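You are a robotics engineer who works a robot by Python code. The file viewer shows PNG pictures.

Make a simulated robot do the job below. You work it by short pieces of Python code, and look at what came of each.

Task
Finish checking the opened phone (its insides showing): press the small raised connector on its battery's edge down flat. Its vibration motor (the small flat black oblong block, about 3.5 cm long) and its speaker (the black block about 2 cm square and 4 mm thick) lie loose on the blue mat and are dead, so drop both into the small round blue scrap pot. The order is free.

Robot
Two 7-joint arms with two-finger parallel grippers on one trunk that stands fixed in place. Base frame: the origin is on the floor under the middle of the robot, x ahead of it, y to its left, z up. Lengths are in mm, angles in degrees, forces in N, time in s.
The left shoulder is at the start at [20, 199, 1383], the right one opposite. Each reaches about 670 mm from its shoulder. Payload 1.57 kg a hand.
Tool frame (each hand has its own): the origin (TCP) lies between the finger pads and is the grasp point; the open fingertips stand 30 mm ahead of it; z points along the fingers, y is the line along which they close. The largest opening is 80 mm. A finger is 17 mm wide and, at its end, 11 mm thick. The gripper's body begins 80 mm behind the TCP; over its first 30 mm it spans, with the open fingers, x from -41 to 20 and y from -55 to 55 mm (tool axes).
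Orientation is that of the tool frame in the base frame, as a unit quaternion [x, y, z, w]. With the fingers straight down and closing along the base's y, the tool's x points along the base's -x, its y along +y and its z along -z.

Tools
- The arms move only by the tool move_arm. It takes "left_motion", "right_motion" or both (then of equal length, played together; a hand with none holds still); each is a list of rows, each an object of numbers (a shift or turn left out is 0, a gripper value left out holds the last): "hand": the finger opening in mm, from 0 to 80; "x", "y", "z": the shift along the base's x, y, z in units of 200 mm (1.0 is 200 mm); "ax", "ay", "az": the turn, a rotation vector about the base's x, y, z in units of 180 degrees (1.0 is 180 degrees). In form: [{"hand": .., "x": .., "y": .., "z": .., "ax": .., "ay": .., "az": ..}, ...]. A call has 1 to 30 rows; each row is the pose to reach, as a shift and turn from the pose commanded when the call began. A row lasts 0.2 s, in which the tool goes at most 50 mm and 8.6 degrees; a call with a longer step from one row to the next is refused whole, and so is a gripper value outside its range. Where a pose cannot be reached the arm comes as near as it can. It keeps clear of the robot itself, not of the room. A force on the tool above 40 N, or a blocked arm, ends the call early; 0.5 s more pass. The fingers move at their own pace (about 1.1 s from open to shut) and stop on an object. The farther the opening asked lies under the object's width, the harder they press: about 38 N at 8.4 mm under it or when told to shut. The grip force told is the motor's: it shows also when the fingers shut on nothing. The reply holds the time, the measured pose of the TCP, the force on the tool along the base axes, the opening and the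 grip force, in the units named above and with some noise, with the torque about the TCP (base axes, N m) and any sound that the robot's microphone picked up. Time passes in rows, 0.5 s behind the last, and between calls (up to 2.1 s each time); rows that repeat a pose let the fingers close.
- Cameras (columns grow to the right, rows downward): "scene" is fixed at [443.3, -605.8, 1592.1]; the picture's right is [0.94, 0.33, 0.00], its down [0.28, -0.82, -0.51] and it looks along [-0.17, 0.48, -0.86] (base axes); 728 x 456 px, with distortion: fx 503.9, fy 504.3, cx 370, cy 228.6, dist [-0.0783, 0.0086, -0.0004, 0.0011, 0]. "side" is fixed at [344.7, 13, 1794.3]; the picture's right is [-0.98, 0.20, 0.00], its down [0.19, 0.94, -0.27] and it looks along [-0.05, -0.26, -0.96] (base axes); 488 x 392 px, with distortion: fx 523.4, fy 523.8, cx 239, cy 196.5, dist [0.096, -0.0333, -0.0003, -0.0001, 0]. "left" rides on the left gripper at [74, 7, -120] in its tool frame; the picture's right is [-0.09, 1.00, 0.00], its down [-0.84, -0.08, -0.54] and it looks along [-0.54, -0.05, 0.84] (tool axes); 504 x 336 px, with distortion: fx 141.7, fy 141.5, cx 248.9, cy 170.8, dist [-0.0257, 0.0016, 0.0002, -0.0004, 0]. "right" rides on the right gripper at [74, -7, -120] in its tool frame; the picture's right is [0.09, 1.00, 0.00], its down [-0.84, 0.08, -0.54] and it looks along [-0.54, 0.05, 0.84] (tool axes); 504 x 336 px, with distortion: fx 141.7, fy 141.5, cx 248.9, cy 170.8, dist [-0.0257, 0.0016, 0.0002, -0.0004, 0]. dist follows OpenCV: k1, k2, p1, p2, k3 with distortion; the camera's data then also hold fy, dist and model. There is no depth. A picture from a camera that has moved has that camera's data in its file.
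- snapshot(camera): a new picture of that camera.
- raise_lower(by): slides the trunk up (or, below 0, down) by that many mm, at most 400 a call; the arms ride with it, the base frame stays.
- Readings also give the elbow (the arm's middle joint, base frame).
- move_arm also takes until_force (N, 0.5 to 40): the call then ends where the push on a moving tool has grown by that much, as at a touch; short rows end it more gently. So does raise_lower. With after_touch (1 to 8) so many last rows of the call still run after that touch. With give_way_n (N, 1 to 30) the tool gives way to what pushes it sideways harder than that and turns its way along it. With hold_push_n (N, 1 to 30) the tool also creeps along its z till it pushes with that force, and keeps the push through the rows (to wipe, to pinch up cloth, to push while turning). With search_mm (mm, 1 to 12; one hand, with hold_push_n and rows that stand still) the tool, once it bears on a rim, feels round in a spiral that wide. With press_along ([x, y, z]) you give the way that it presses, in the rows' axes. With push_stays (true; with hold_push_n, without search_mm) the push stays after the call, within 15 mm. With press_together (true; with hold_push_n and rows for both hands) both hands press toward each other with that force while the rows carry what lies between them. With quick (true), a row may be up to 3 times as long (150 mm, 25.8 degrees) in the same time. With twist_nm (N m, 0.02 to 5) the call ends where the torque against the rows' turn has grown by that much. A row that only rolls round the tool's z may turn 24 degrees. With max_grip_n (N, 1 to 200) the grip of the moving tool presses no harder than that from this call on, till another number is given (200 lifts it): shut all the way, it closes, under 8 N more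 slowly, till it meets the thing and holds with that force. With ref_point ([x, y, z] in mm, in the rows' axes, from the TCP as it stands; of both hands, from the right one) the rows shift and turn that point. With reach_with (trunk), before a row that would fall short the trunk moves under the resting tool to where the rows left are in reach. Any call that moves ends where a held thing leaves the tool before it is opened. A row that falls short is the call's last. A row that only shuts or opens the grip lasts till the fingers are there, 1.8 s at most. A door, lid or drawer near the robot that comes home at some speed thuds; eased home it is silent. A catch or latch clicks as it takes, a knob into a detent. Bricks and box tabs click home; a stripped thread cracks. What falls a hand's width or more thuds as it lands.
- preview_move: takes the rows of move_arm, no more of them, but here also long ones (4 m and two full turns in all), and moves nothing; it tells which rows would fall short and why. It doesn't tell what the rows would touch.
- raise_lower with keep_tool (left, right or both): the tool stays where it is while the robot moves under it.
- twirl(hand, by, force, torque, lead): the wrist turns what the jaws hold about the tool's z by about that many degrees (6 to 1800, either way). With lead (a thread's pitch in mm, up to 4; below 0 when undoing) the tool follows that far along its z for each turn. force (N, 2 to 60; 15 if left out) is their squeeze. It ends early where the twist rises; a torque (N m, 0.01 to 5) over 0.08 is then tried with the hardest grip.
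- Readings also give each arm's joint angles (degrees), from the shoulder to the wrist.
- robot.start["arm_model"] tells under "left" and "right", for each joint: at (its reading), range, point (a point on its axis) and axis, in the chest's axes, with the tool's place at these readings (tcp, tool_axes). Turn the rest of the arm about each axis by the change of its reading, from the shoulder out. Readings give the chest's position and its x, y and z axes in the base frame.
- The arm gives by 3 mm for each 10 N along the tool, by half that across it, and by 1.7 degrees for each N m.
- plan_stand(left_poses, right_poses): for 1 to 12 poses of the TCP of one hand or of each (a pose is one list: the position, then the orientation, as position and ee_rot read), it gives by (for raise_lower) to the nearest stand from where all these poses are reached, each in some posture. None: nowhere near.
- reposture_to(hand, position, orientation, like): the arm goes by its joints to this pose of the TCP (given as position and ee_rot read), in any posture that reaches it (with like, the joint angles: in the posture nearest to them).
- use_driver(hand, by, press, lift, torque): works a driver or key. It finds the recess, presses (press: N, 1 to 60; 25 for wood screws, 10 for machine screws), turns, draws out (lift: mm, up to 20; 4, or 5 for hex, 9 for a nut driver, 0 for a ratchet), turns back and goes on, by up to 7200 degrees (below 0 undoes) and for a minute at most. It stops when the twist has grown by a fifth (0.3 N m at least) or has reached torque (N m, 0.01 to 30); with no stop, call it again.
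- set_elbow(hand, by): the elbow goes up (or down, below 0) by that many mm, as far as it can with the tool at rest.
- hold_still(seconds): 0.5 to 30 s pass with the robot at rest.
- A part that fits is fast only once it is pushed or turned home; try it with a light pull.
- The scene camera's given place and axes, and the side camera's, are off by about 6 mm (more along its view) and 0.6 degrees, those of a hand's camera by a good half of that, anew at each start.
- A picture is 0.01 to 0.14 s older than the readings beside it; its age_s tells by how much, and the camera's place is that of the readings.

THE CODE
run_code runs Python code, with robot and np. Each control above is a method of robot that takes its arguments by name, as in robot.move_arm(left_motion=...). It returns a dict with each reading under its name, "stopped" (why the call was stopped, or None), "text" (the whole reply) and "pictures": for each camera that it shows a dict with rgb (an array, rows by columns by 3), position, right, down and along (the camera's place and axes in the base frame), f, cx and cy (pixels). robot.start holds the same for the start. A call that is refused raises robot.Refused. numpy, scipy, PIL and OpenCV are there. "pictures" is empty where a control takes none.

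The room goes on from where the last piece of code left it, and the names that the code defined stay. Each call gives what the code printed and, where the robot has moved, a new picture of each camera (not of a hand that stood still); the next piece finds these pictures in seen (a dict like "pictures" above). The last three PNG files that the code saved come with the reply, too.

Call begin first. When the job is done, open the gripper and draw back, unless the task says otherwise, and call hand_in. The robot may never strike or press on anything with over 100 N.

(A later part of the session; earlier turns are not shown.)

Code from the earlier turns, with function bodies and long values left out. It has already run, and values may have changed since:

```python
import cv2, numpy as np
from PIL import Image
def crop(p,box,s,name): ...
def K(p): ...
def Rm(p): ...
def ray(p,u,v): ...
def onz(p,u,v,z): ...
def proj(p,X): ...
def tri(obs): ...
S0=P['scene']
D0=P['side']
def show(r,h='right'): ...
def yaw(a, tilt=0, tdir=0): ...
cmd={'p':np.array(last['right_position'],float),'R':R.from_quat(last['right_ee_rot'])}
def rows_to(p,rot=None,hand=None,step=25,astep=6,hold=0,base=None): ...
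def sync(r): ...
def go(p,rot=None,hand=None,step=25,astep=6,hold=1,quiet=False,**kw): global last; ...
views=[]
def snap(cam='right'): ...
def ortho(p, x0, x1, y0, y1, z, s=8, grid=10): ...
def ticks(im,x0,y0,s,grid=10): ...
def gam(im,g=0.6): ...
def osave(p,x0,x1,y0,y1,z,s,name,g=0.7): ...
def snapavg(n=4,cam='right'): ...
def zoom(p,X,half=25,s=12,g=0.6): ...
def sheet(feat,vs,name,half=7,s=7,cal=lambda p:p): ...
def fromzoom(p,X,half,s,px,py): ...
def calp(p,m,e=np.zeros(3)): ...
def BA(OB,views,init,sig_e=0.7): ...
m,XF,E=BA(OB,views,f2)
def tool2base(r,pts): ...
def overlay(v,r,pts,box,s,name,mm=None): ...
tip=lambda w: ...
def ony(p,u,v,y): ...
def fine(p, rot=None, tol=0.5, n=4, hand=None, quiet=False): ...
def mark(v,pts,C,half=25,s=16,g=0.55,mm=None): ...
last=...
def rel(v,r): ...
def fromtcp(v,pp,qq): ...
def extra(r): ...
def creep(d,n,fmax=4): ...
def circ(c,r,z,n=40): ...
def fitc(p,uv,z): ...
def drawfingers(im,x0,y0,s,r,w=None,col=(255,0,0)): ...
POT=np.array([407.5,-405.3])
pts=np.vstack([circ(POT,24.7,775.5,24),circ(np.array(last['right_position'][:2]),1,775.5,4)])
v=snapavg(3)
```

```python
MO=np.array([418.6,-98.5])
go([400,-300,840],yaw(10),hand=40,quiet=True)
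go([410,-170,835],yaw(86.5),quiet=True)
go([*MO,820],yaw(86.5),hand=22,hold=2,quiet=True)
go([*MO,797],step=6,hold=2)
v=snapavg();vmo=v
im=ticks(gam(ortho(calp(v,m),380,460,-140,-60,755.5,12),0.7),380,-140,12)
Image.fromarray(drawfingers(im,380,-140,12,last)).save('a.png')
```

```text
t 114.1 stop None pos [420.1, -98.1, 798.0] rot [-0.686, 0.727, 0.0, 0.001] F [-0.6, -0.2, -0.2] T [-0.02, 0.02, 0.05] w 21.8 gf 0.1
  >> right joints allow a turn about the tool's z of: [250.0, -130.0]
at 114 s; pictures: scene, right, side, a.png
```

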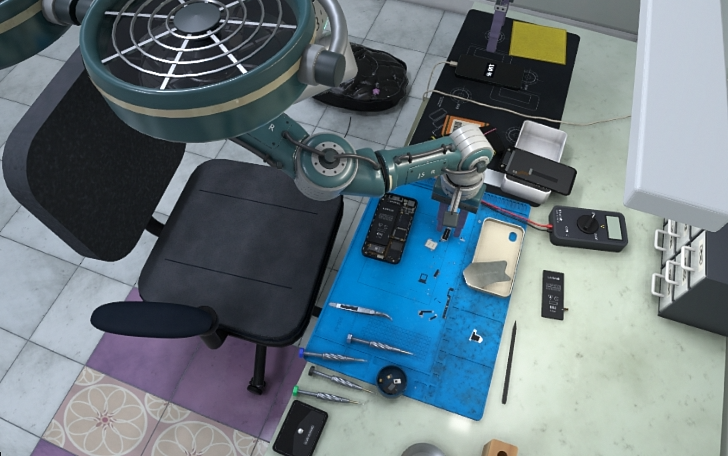

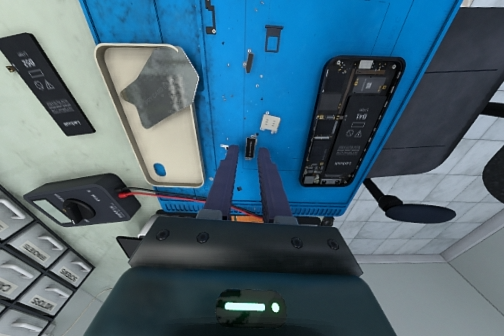

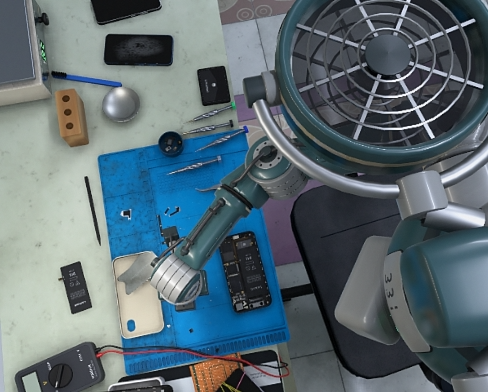

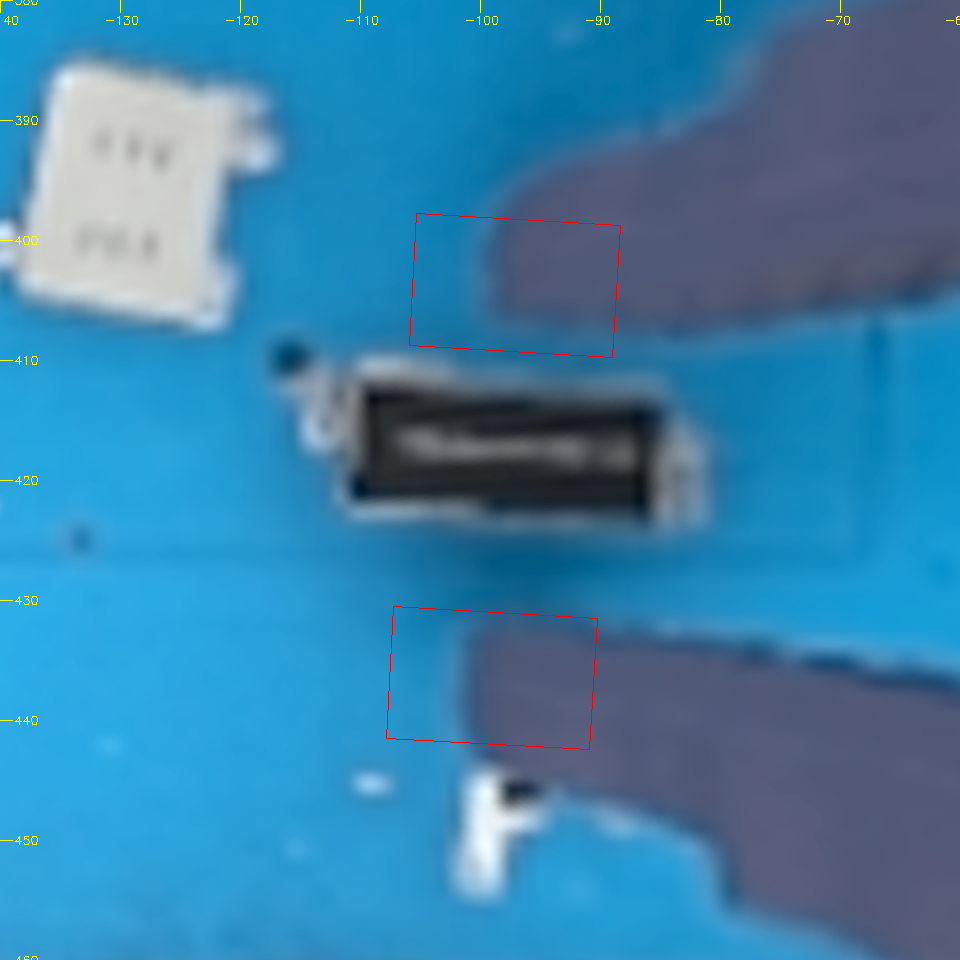

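```python
go(cmd['p']+[-2.2,0,-8.5],step=2,hold=2,until_force=3)
v=snapavg(3);Image.fromarray(zoom(calp(v,m),[*MO,755],30,15,0.6)).save('a.png')
```

```text
t 115.7 stop None pos [417.8, -97.9, 788.8] rot [-0.686, 0.727, 0.0, 0.001] F [0.1, 1.4, -1.0] T [0.0, 0.0, -0.02] w 21.8 gf 0.1
  >> right joints allow a turn about the tool's z of: [250.0, -130.0]
at 116 s; pictures: scene, right, side, a.png
```

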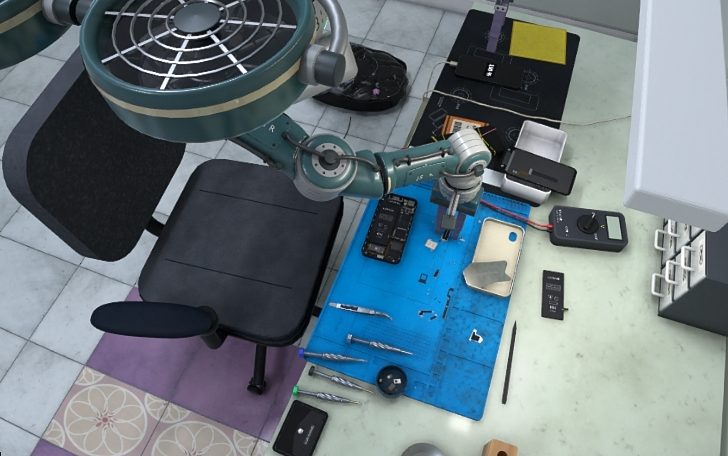

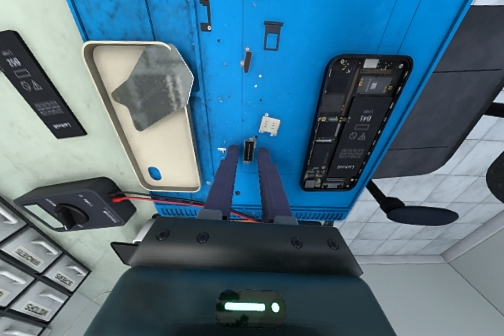

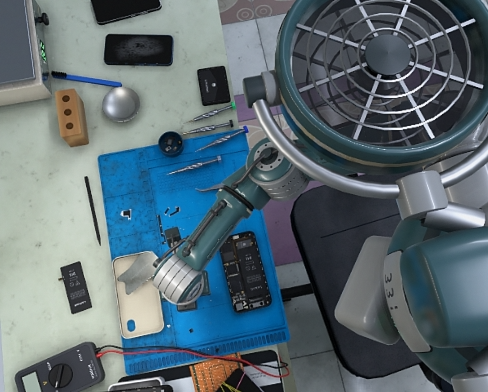

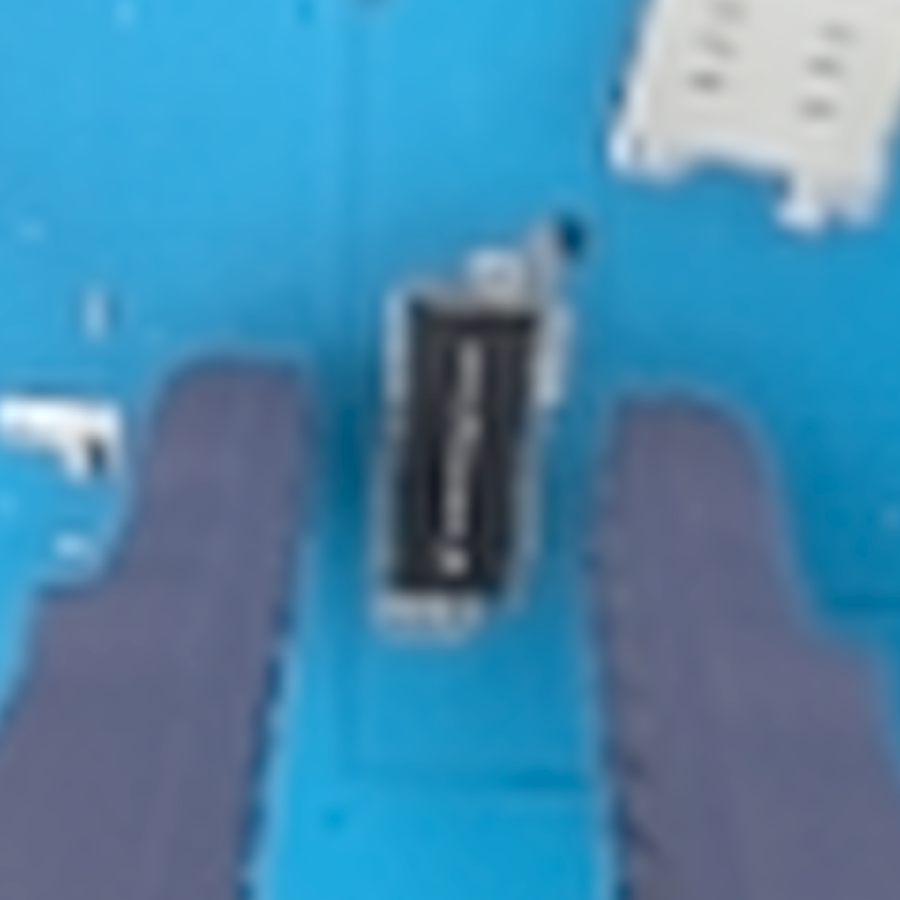

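```python
go(cmd['p']+[0,0,-9],step=0.6,hold=0,until_force=2.5)
if last['stopped'] and last['right_position'][2]<784.5:
    go(cmd['p']+[0,0,0.3],hold=1,quiet=True)
    go(cmd['p'],hand=15,hold=3,max_grip_n=12)
    go(cmd['p'],hand=0,hold=6,max_grip_n=12)
    go(cmd['p']+[0,0,20],step=4,hold=1)
v=snapavg(3);Image.fromarray(zoom(calp(v,m),tool2base(last,[0,0,30]),30,15,0.6)).save('a.png')
```

```text
t 118.8 stop stopped in row 13 (right hand): the force on the tool changed by as much as was asked; the commanded pose now lies on the row's line, as far along as the tool got pos [417.9, -98.8, 782.5] rot [-0.686, 0.727, 0.0, 0.001] F [-0.7, 0.2, 1.0] T [-0.03, 0.0, 0.02] w 21.8 gf 0.2
  >> right joints allow a turn about the tool's z of: [250.0, -130.0]
  >> stopped in row 13 (right hand): the force on the tool changed by as much as was asked; the commanded pose now lies on the row's line, as far along as the tool got
t 120.6 stop None pos [417.6, -99.0, 782.5] rot [-0.686, 0.727, 0.0, 0.001] F [-0.3, -0.1, -0.1] T [-0.01, 0.01, -0.02] w 15.8 gf 0.0
  >> right joints allow a turn about the tool's z of: [250.0, -130.0]
t 123.0 stop None pos [417.6, -99.0, 782.5] rot [-0.686, 0.727, 0.0, 0.001] F [-0.3, 0.5, -0.2] T [-0.04, 0.01, 0.03] w 11.0 gf 16.5
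  >> right joints allow a turn about the tool's z of: [250.0, -130.0]
t 124.5 stop None pos [418.4, -97.8, 803.1] rot [-0.686, 0.728, 0.0, 0.001] F [-0.1, -0.4, -0.7] T [-0.01, -0.03, 0.01] w 11.0 gf 16.1
  >> right joints allow a turn about the tool's z of: [250.0, -130.0]
at 125 s; pictures: scene, right, side, a.png
```

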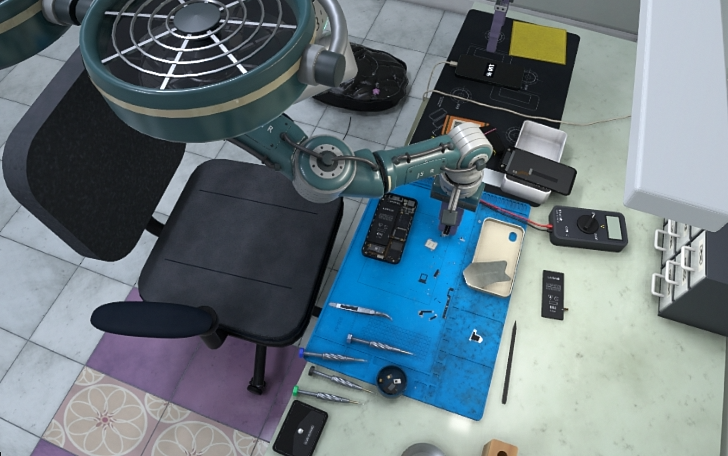

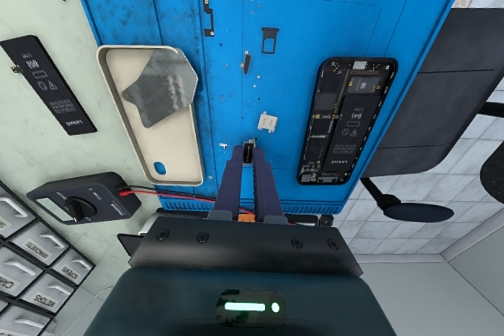

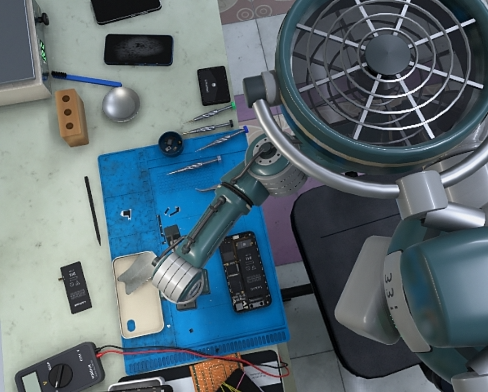

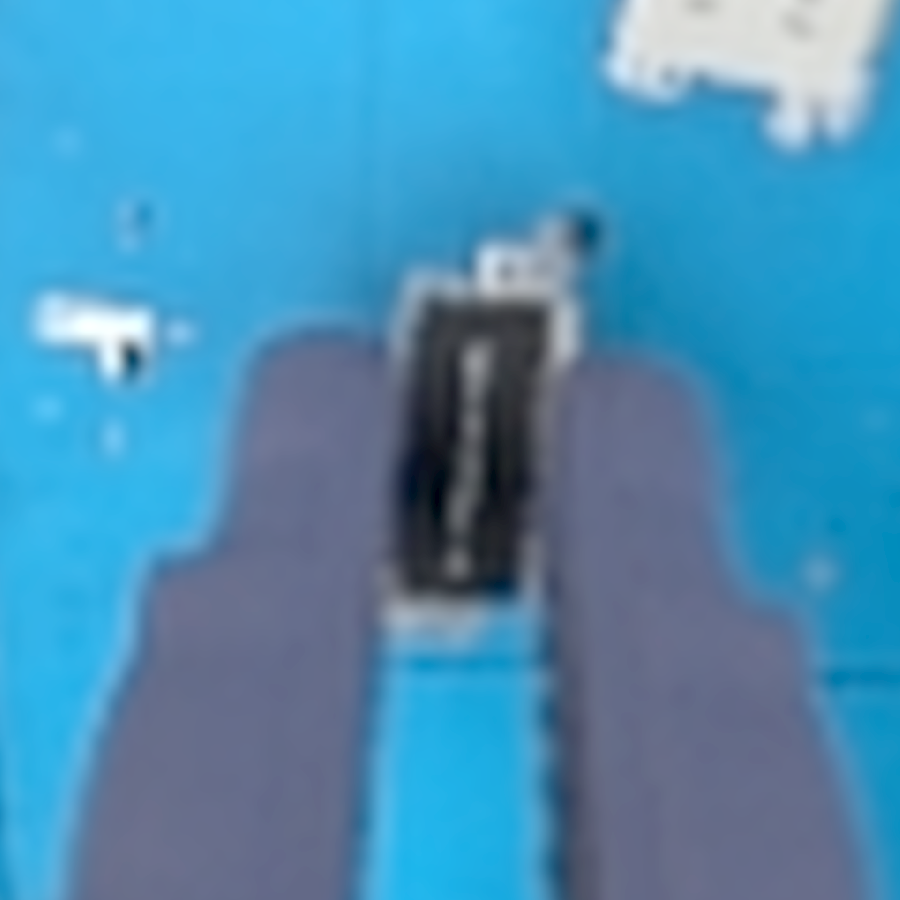

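```python
go([415,-110,835],step=12,quiet=True)
go([400,-300,835],yaw(0),step=18,quiet=True)
off=yaw(-35).apply([1,1.5,0])[:2]
TG=POT-off
go([*TG,830],yaw(-35),step=18,quiet=True)
go([*TG,811],step=4,hold=2,until_force=3)
print(TG)
v=snapavg(3)
foot=tool2base(last,[[19,8.5,30],[-17,-5.5,30],[-17,4,30],[13,-5.5,30]]);foot[:,2]=775.5
pts=np.vstack([circ(POT,24.7,775.5,24),foot])
Image.fromarray(mark(v,pts,[*POT,775],36,13,0.55)).save('a.png')
```

```text
t 132.3 stop None pos [407.4, -405.4, 811.5] rot [0.302, 0.953, -0.001, 0.002] F [-1.1, -0.1, 0.0] T [-0.01, -0.01, 0.01] w 11.0 gf 16.5
  >> right joints allow a turn about the tool's z of: [150.0, -200.0]
[ 407.46 -407.1 ]
at 132 s; pictures: scene, right, side, a.png
```

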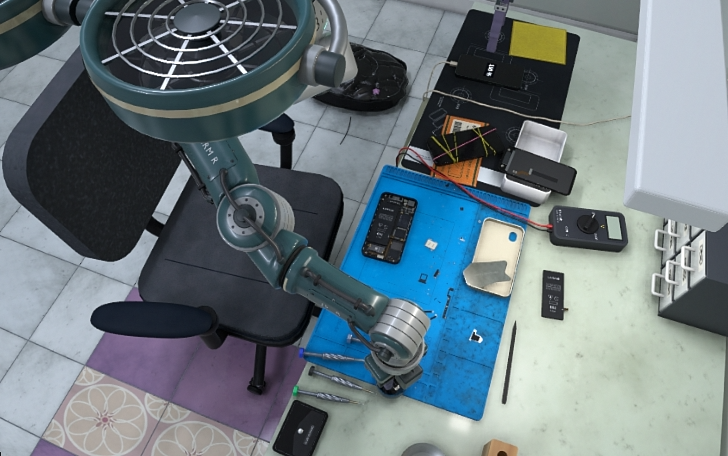

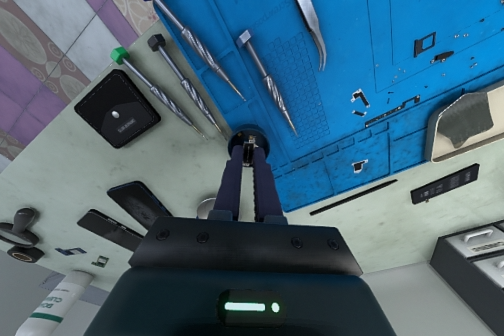

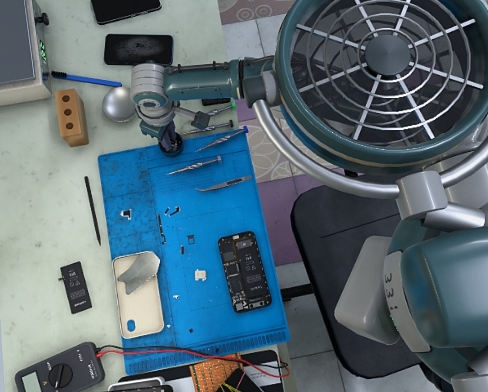

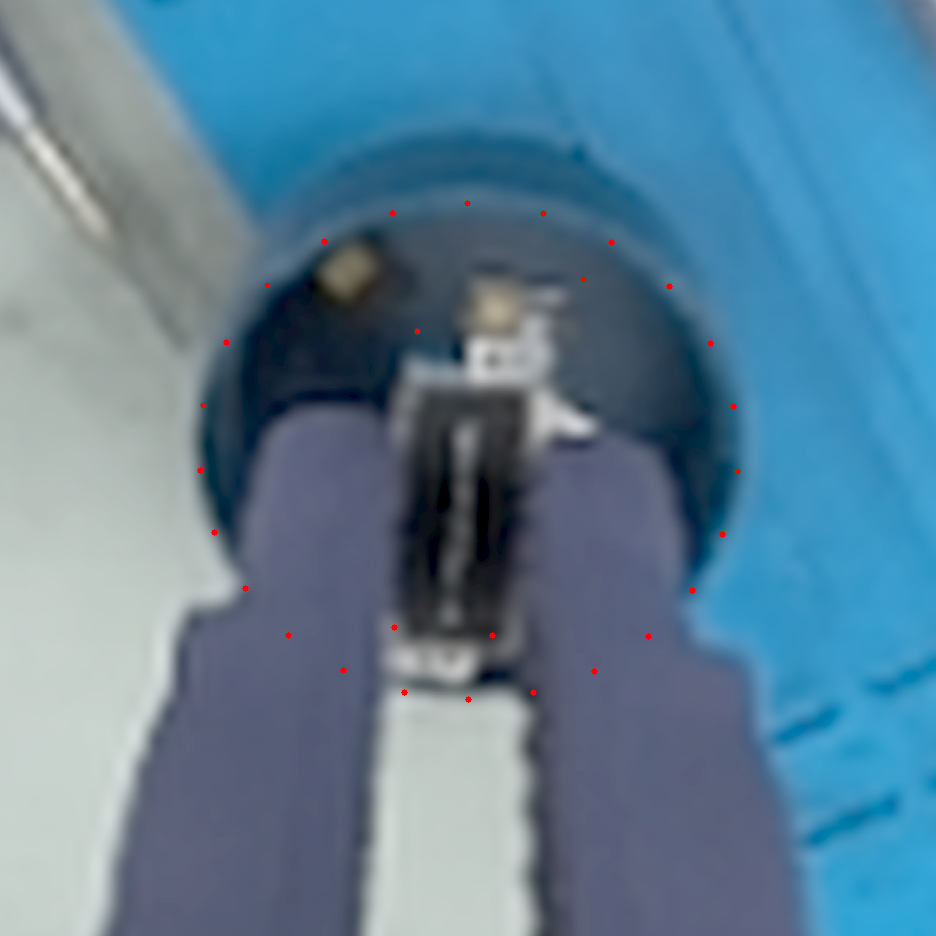

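```python
go(cmd['p']+[-0.3,0,-11],step=0.8,hold=1,until_force=2)
v=snapavg(3)
Image.fromarray(mark(v,circ(POT,24.7,775.5,24),[*POT,775],36,13,0.55)).save('a.png')
```

```text
t 135.5 stop None pos [407.6, -405.2, 801.3] rot [0.302, 0.953, -0.001, 0.002] F [0.2, 0.3, -0.6] T [-0.02, 0.0, 0.01] w 11.0 gf 16.6
  >> right joints allow a turn about the tool's z of: [150.0, -190.0]
at 136 s; pictures: scene, right, side, a.png
```

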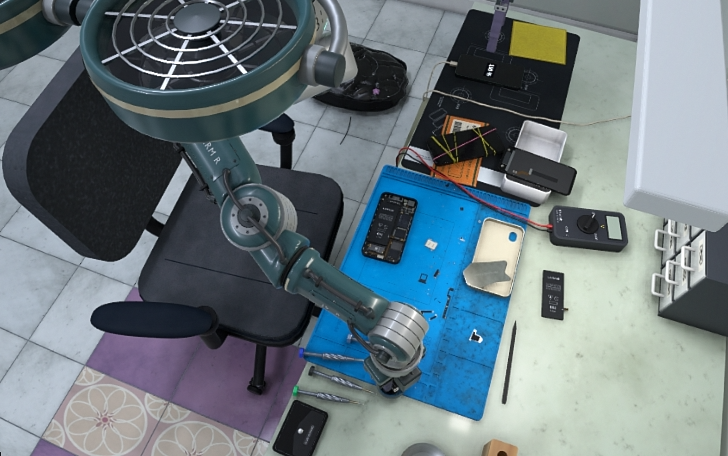

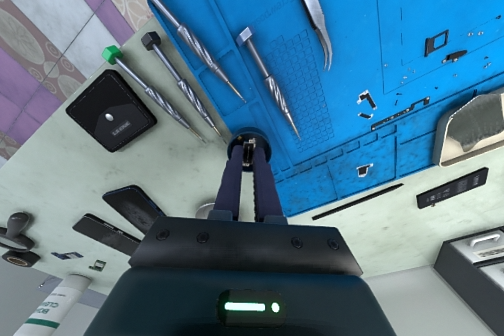

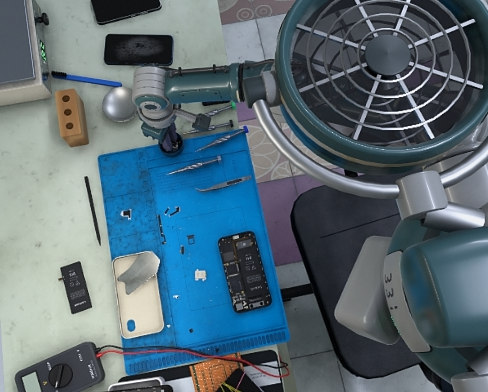

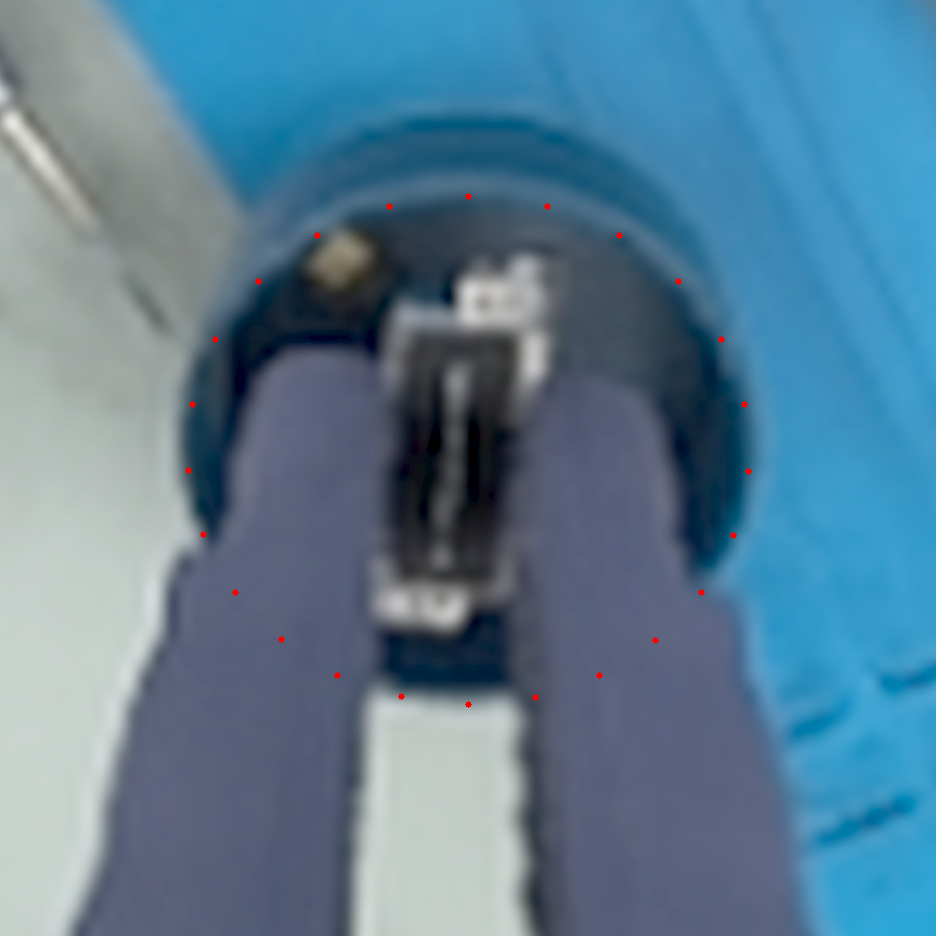

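```python
go(cmd['p'],hand=16,hold=5)
go(cmd['p']+[0,0,27],step=4,hold=1)
go(cmd['p'],hand=80,hold=6,quiet=True)
v=snapavg(5);vpot=v
Image.fromarray(zoom(calp(v,m),[*POT,770],30,15,0.5)).save('a.png')
```

```text
t 137.3 stop None pos [407.1, -405.7, 801.2] rot [0.302, 0.953, 0.002, -0.001] F [1.1, -0.2, -0.6] T [0.0, 0.03, 0.02] w 16.0 gf 0.1
  >> right joints allow a turn about the tool's z of: [150.0, -190.0]
t 139.1 stop None pos [405.2, -406.3, 827.7] rot [0.302, 0.953, 0.001, 0.0] F [-0.3, 0.2, 1.0] T [-0.01, 0.01, -0.02] w 16.0 gf 0.1
  >> right joints allow a turn about the tool's z of: [150.0, -200.0]
at 142 s; pictures: scene, right, side, a.png
```

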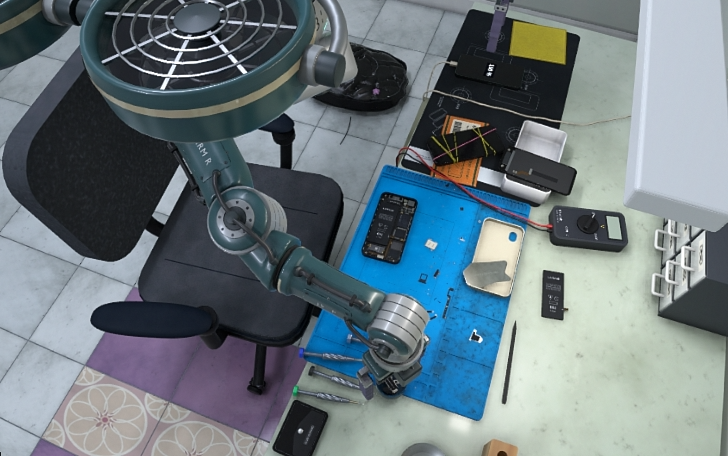

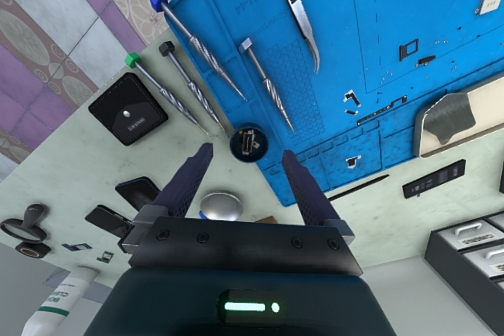

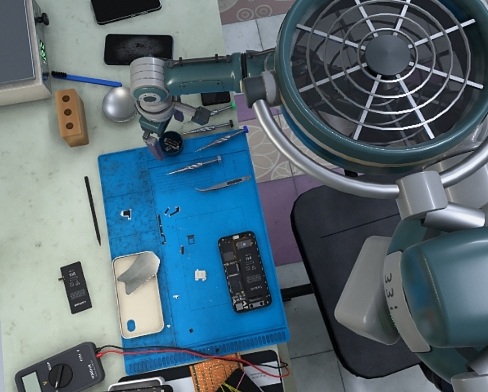

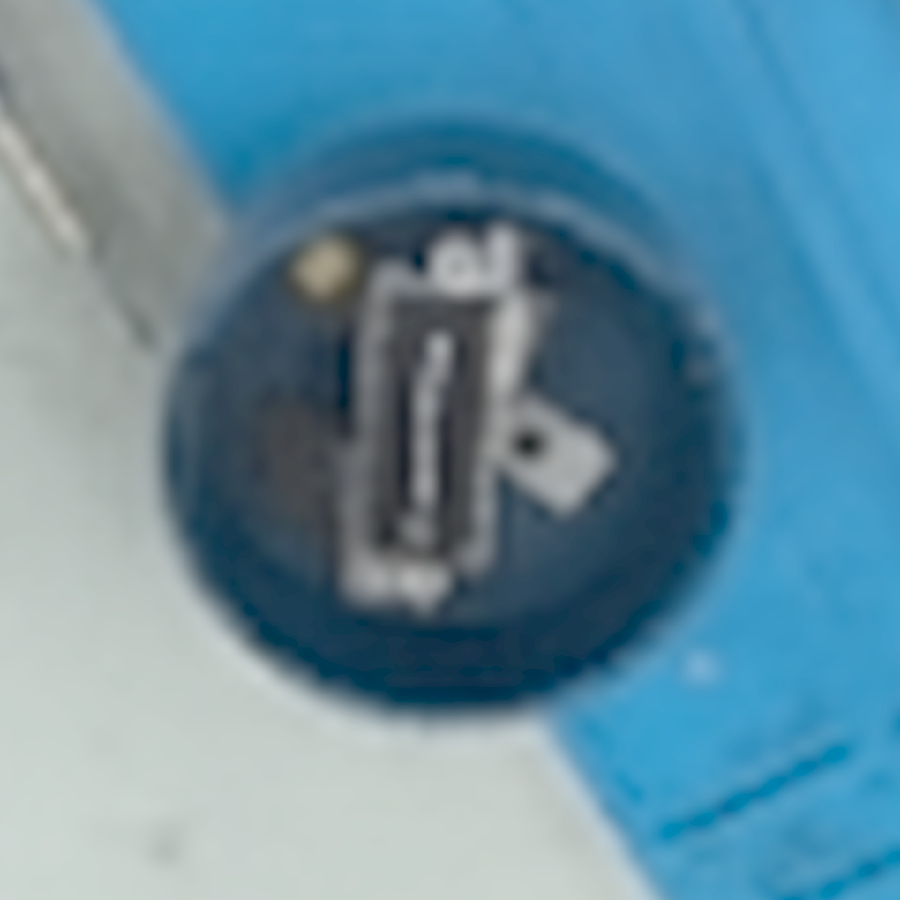

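```python
go([380,-300,845],yaw(10),quiet=True)
go([322,-125,835],yaw(90),quiet=True)
go([322,-85,810],yaw(90,50,90),quiet=True)
go([320,-72,800],yaw(90,60,90),hold=2,step=10,astep=3)
v=snapavg(6)
Image.fromarray(np.hstack([zoom(w,[321,-142,755.],22,12,0.5)[::-1,::-1] for w in (views[6],v)])).save('a.png')
```

```text
t 150.5 stop None pos [319.2, -69.9, 801.0] rot [-0.612, 0.613, 0.353, 0.353] F [-0.1, -0.4, 0.7] T [0.04, 0.04, -0.04] w 79.7 gf 0.0
  >> right joints allow a turn about the tool's z of: [280.0, -80.0]
at 151 s; pictures: scene, right, side, a.png
```

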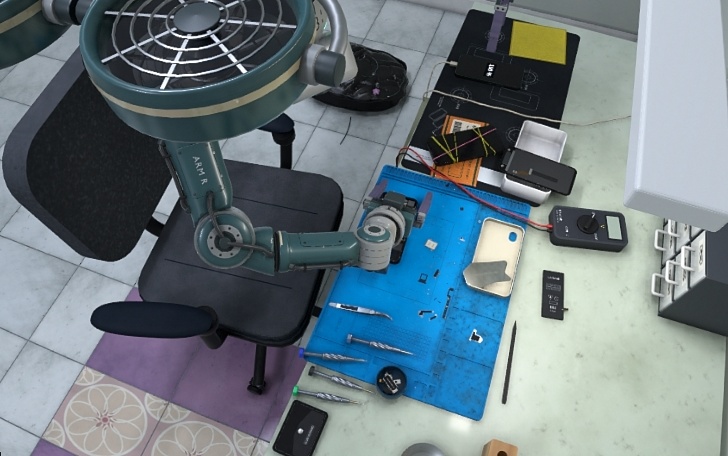

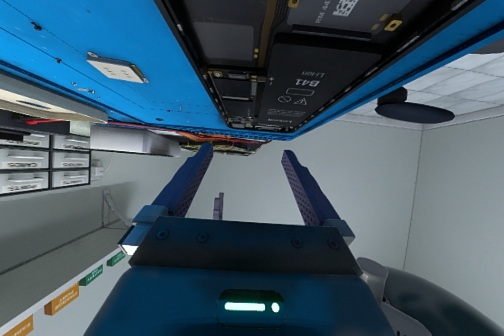

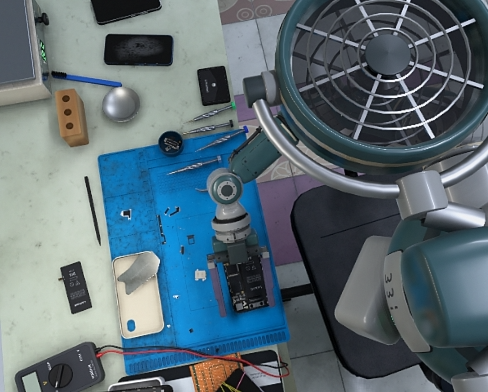

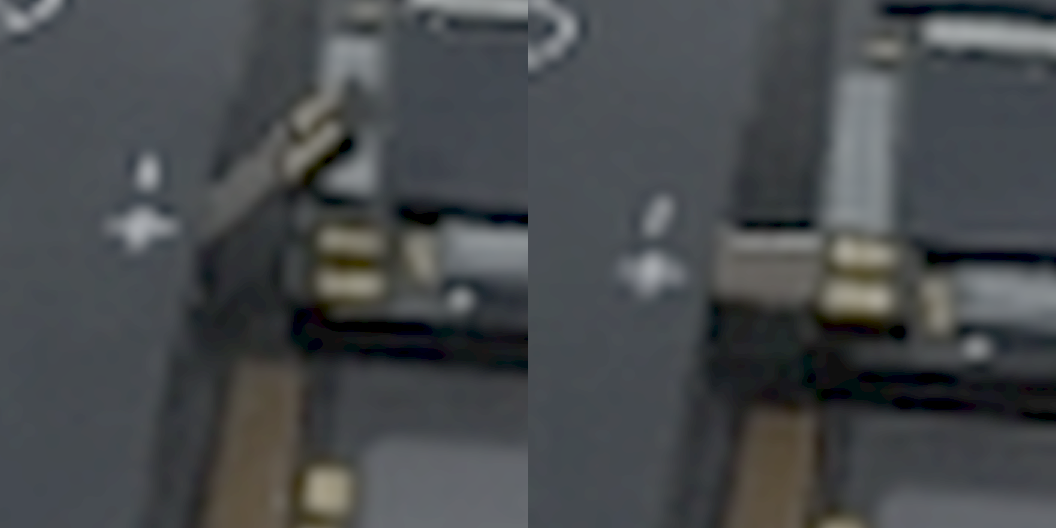

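```python
go([322,-95,840],yaw(90,45,90),quiet=True)
go([320,-180,860],yaw(70),quiet=True)
go([290,-240,870],yaw(0),quiet=True)
last=robot.raise_lower(by=200);sync(last);show(last)
go([230,-280,cmd['p'][2]],yaw(0))
s=snapavg(3,'scene');d=snapavg(3,'side')
a=np.hstack([S0['rgb'][160:430,290:560],s['rgb'][160:430,290:560]])
Image.fromarray(cv2.resize(a,None,fx=2.5,fy=2.5,interpolation=cv2.INTER_CUBIC)).save('a.png')
a=np.hstack([D0['rgb'][110:380,90:300],d['rgb'][110:380,90:300]])
Image.fromarray(cv2.resize(a,None,fx=3,fy=3,interpolation=cv2.INTER_CUBIC)).save('b.png')
```

```text
t 159.8 stop None pos [290.1, -239.2, 1071.8] rot [0.001, 1.0, 0.0, 0.002] F [0.0, -0.3, -0.6] T [-0.01, -0.01, 0.01] w 79.7 gf 0.0
t 160.9 stop None pos [229.3, -279.3, 1070.2] rot [0.0, 1.0, -0.001, 0.001] F [-0.5, 0.4, 0.8] T [0.0, -0.01, -0.02] w 79.7 gf 0.1
  >> right joints allow a turn about the tool's z of: [120.0, -220.0]
at 161 s; pictures: scene, right, left, side, a.png, b.png
```

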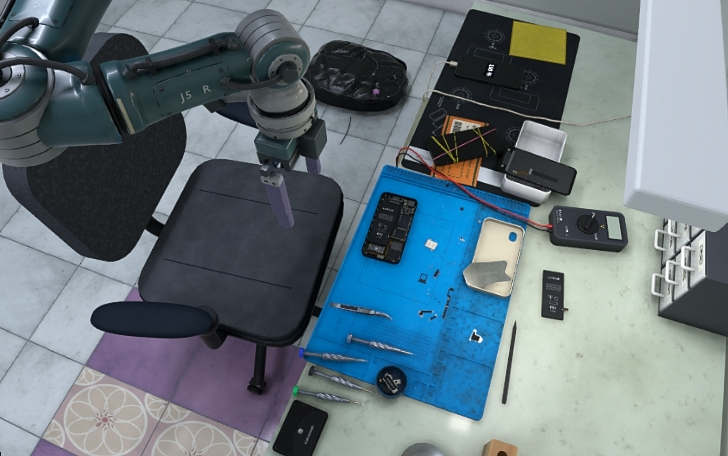

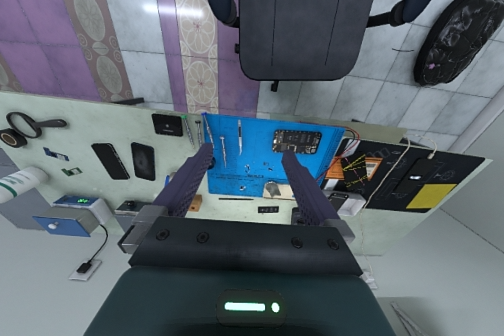

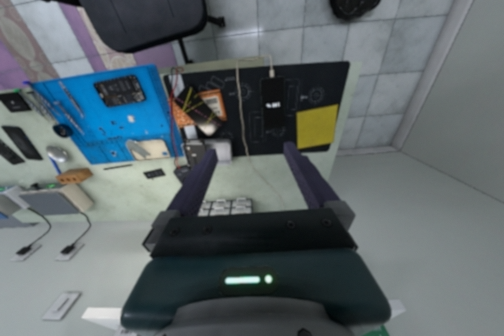

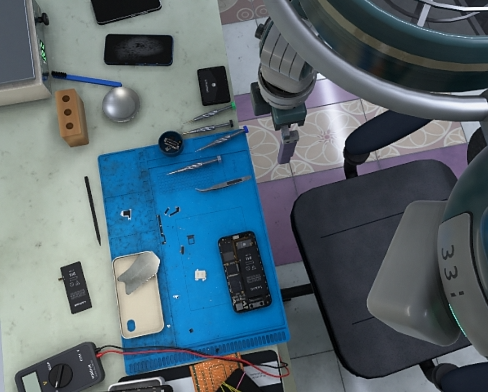

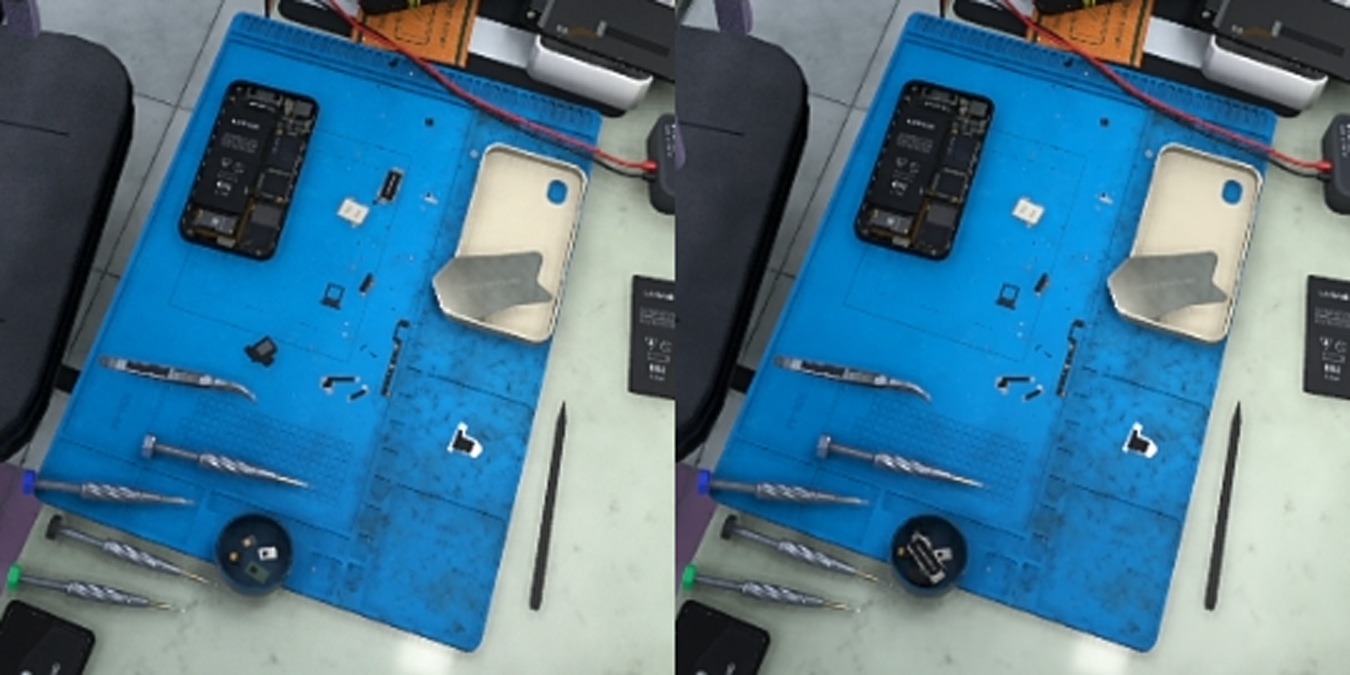

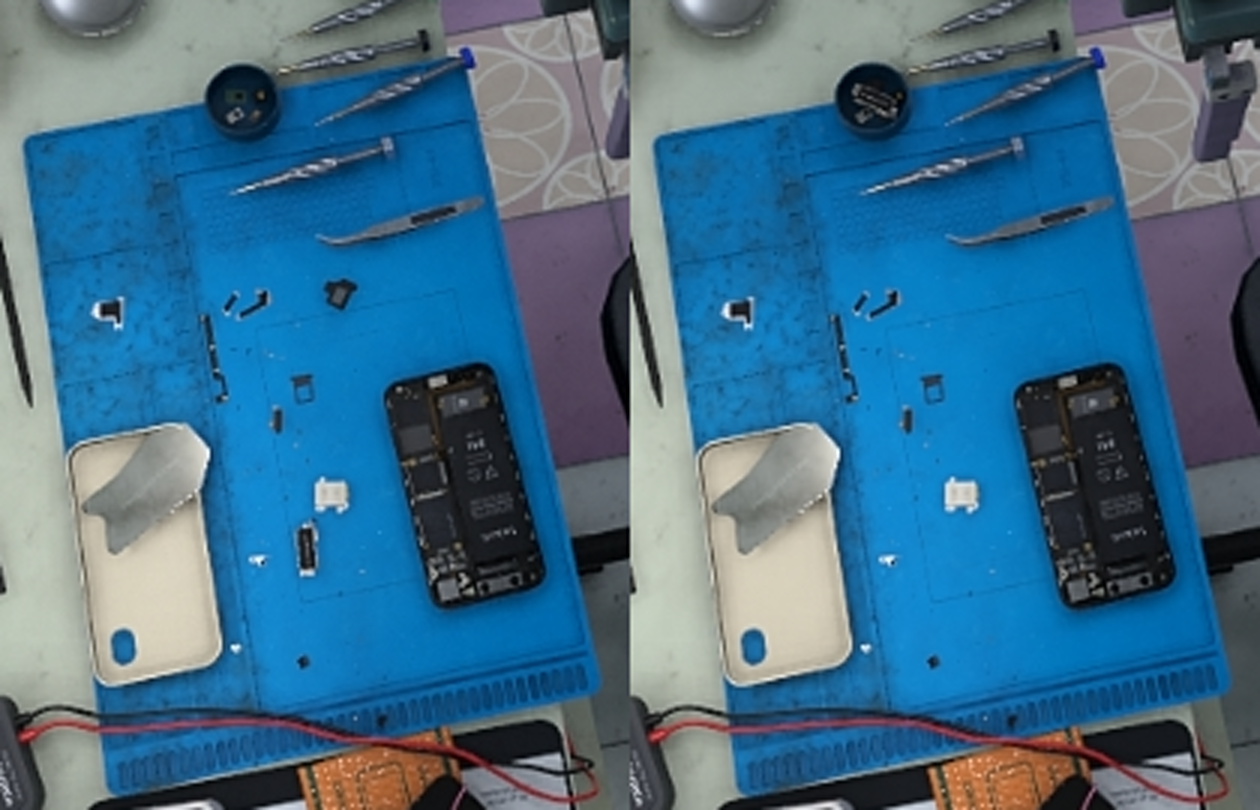

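Request:
hand_in()

```text
Handed in.
```

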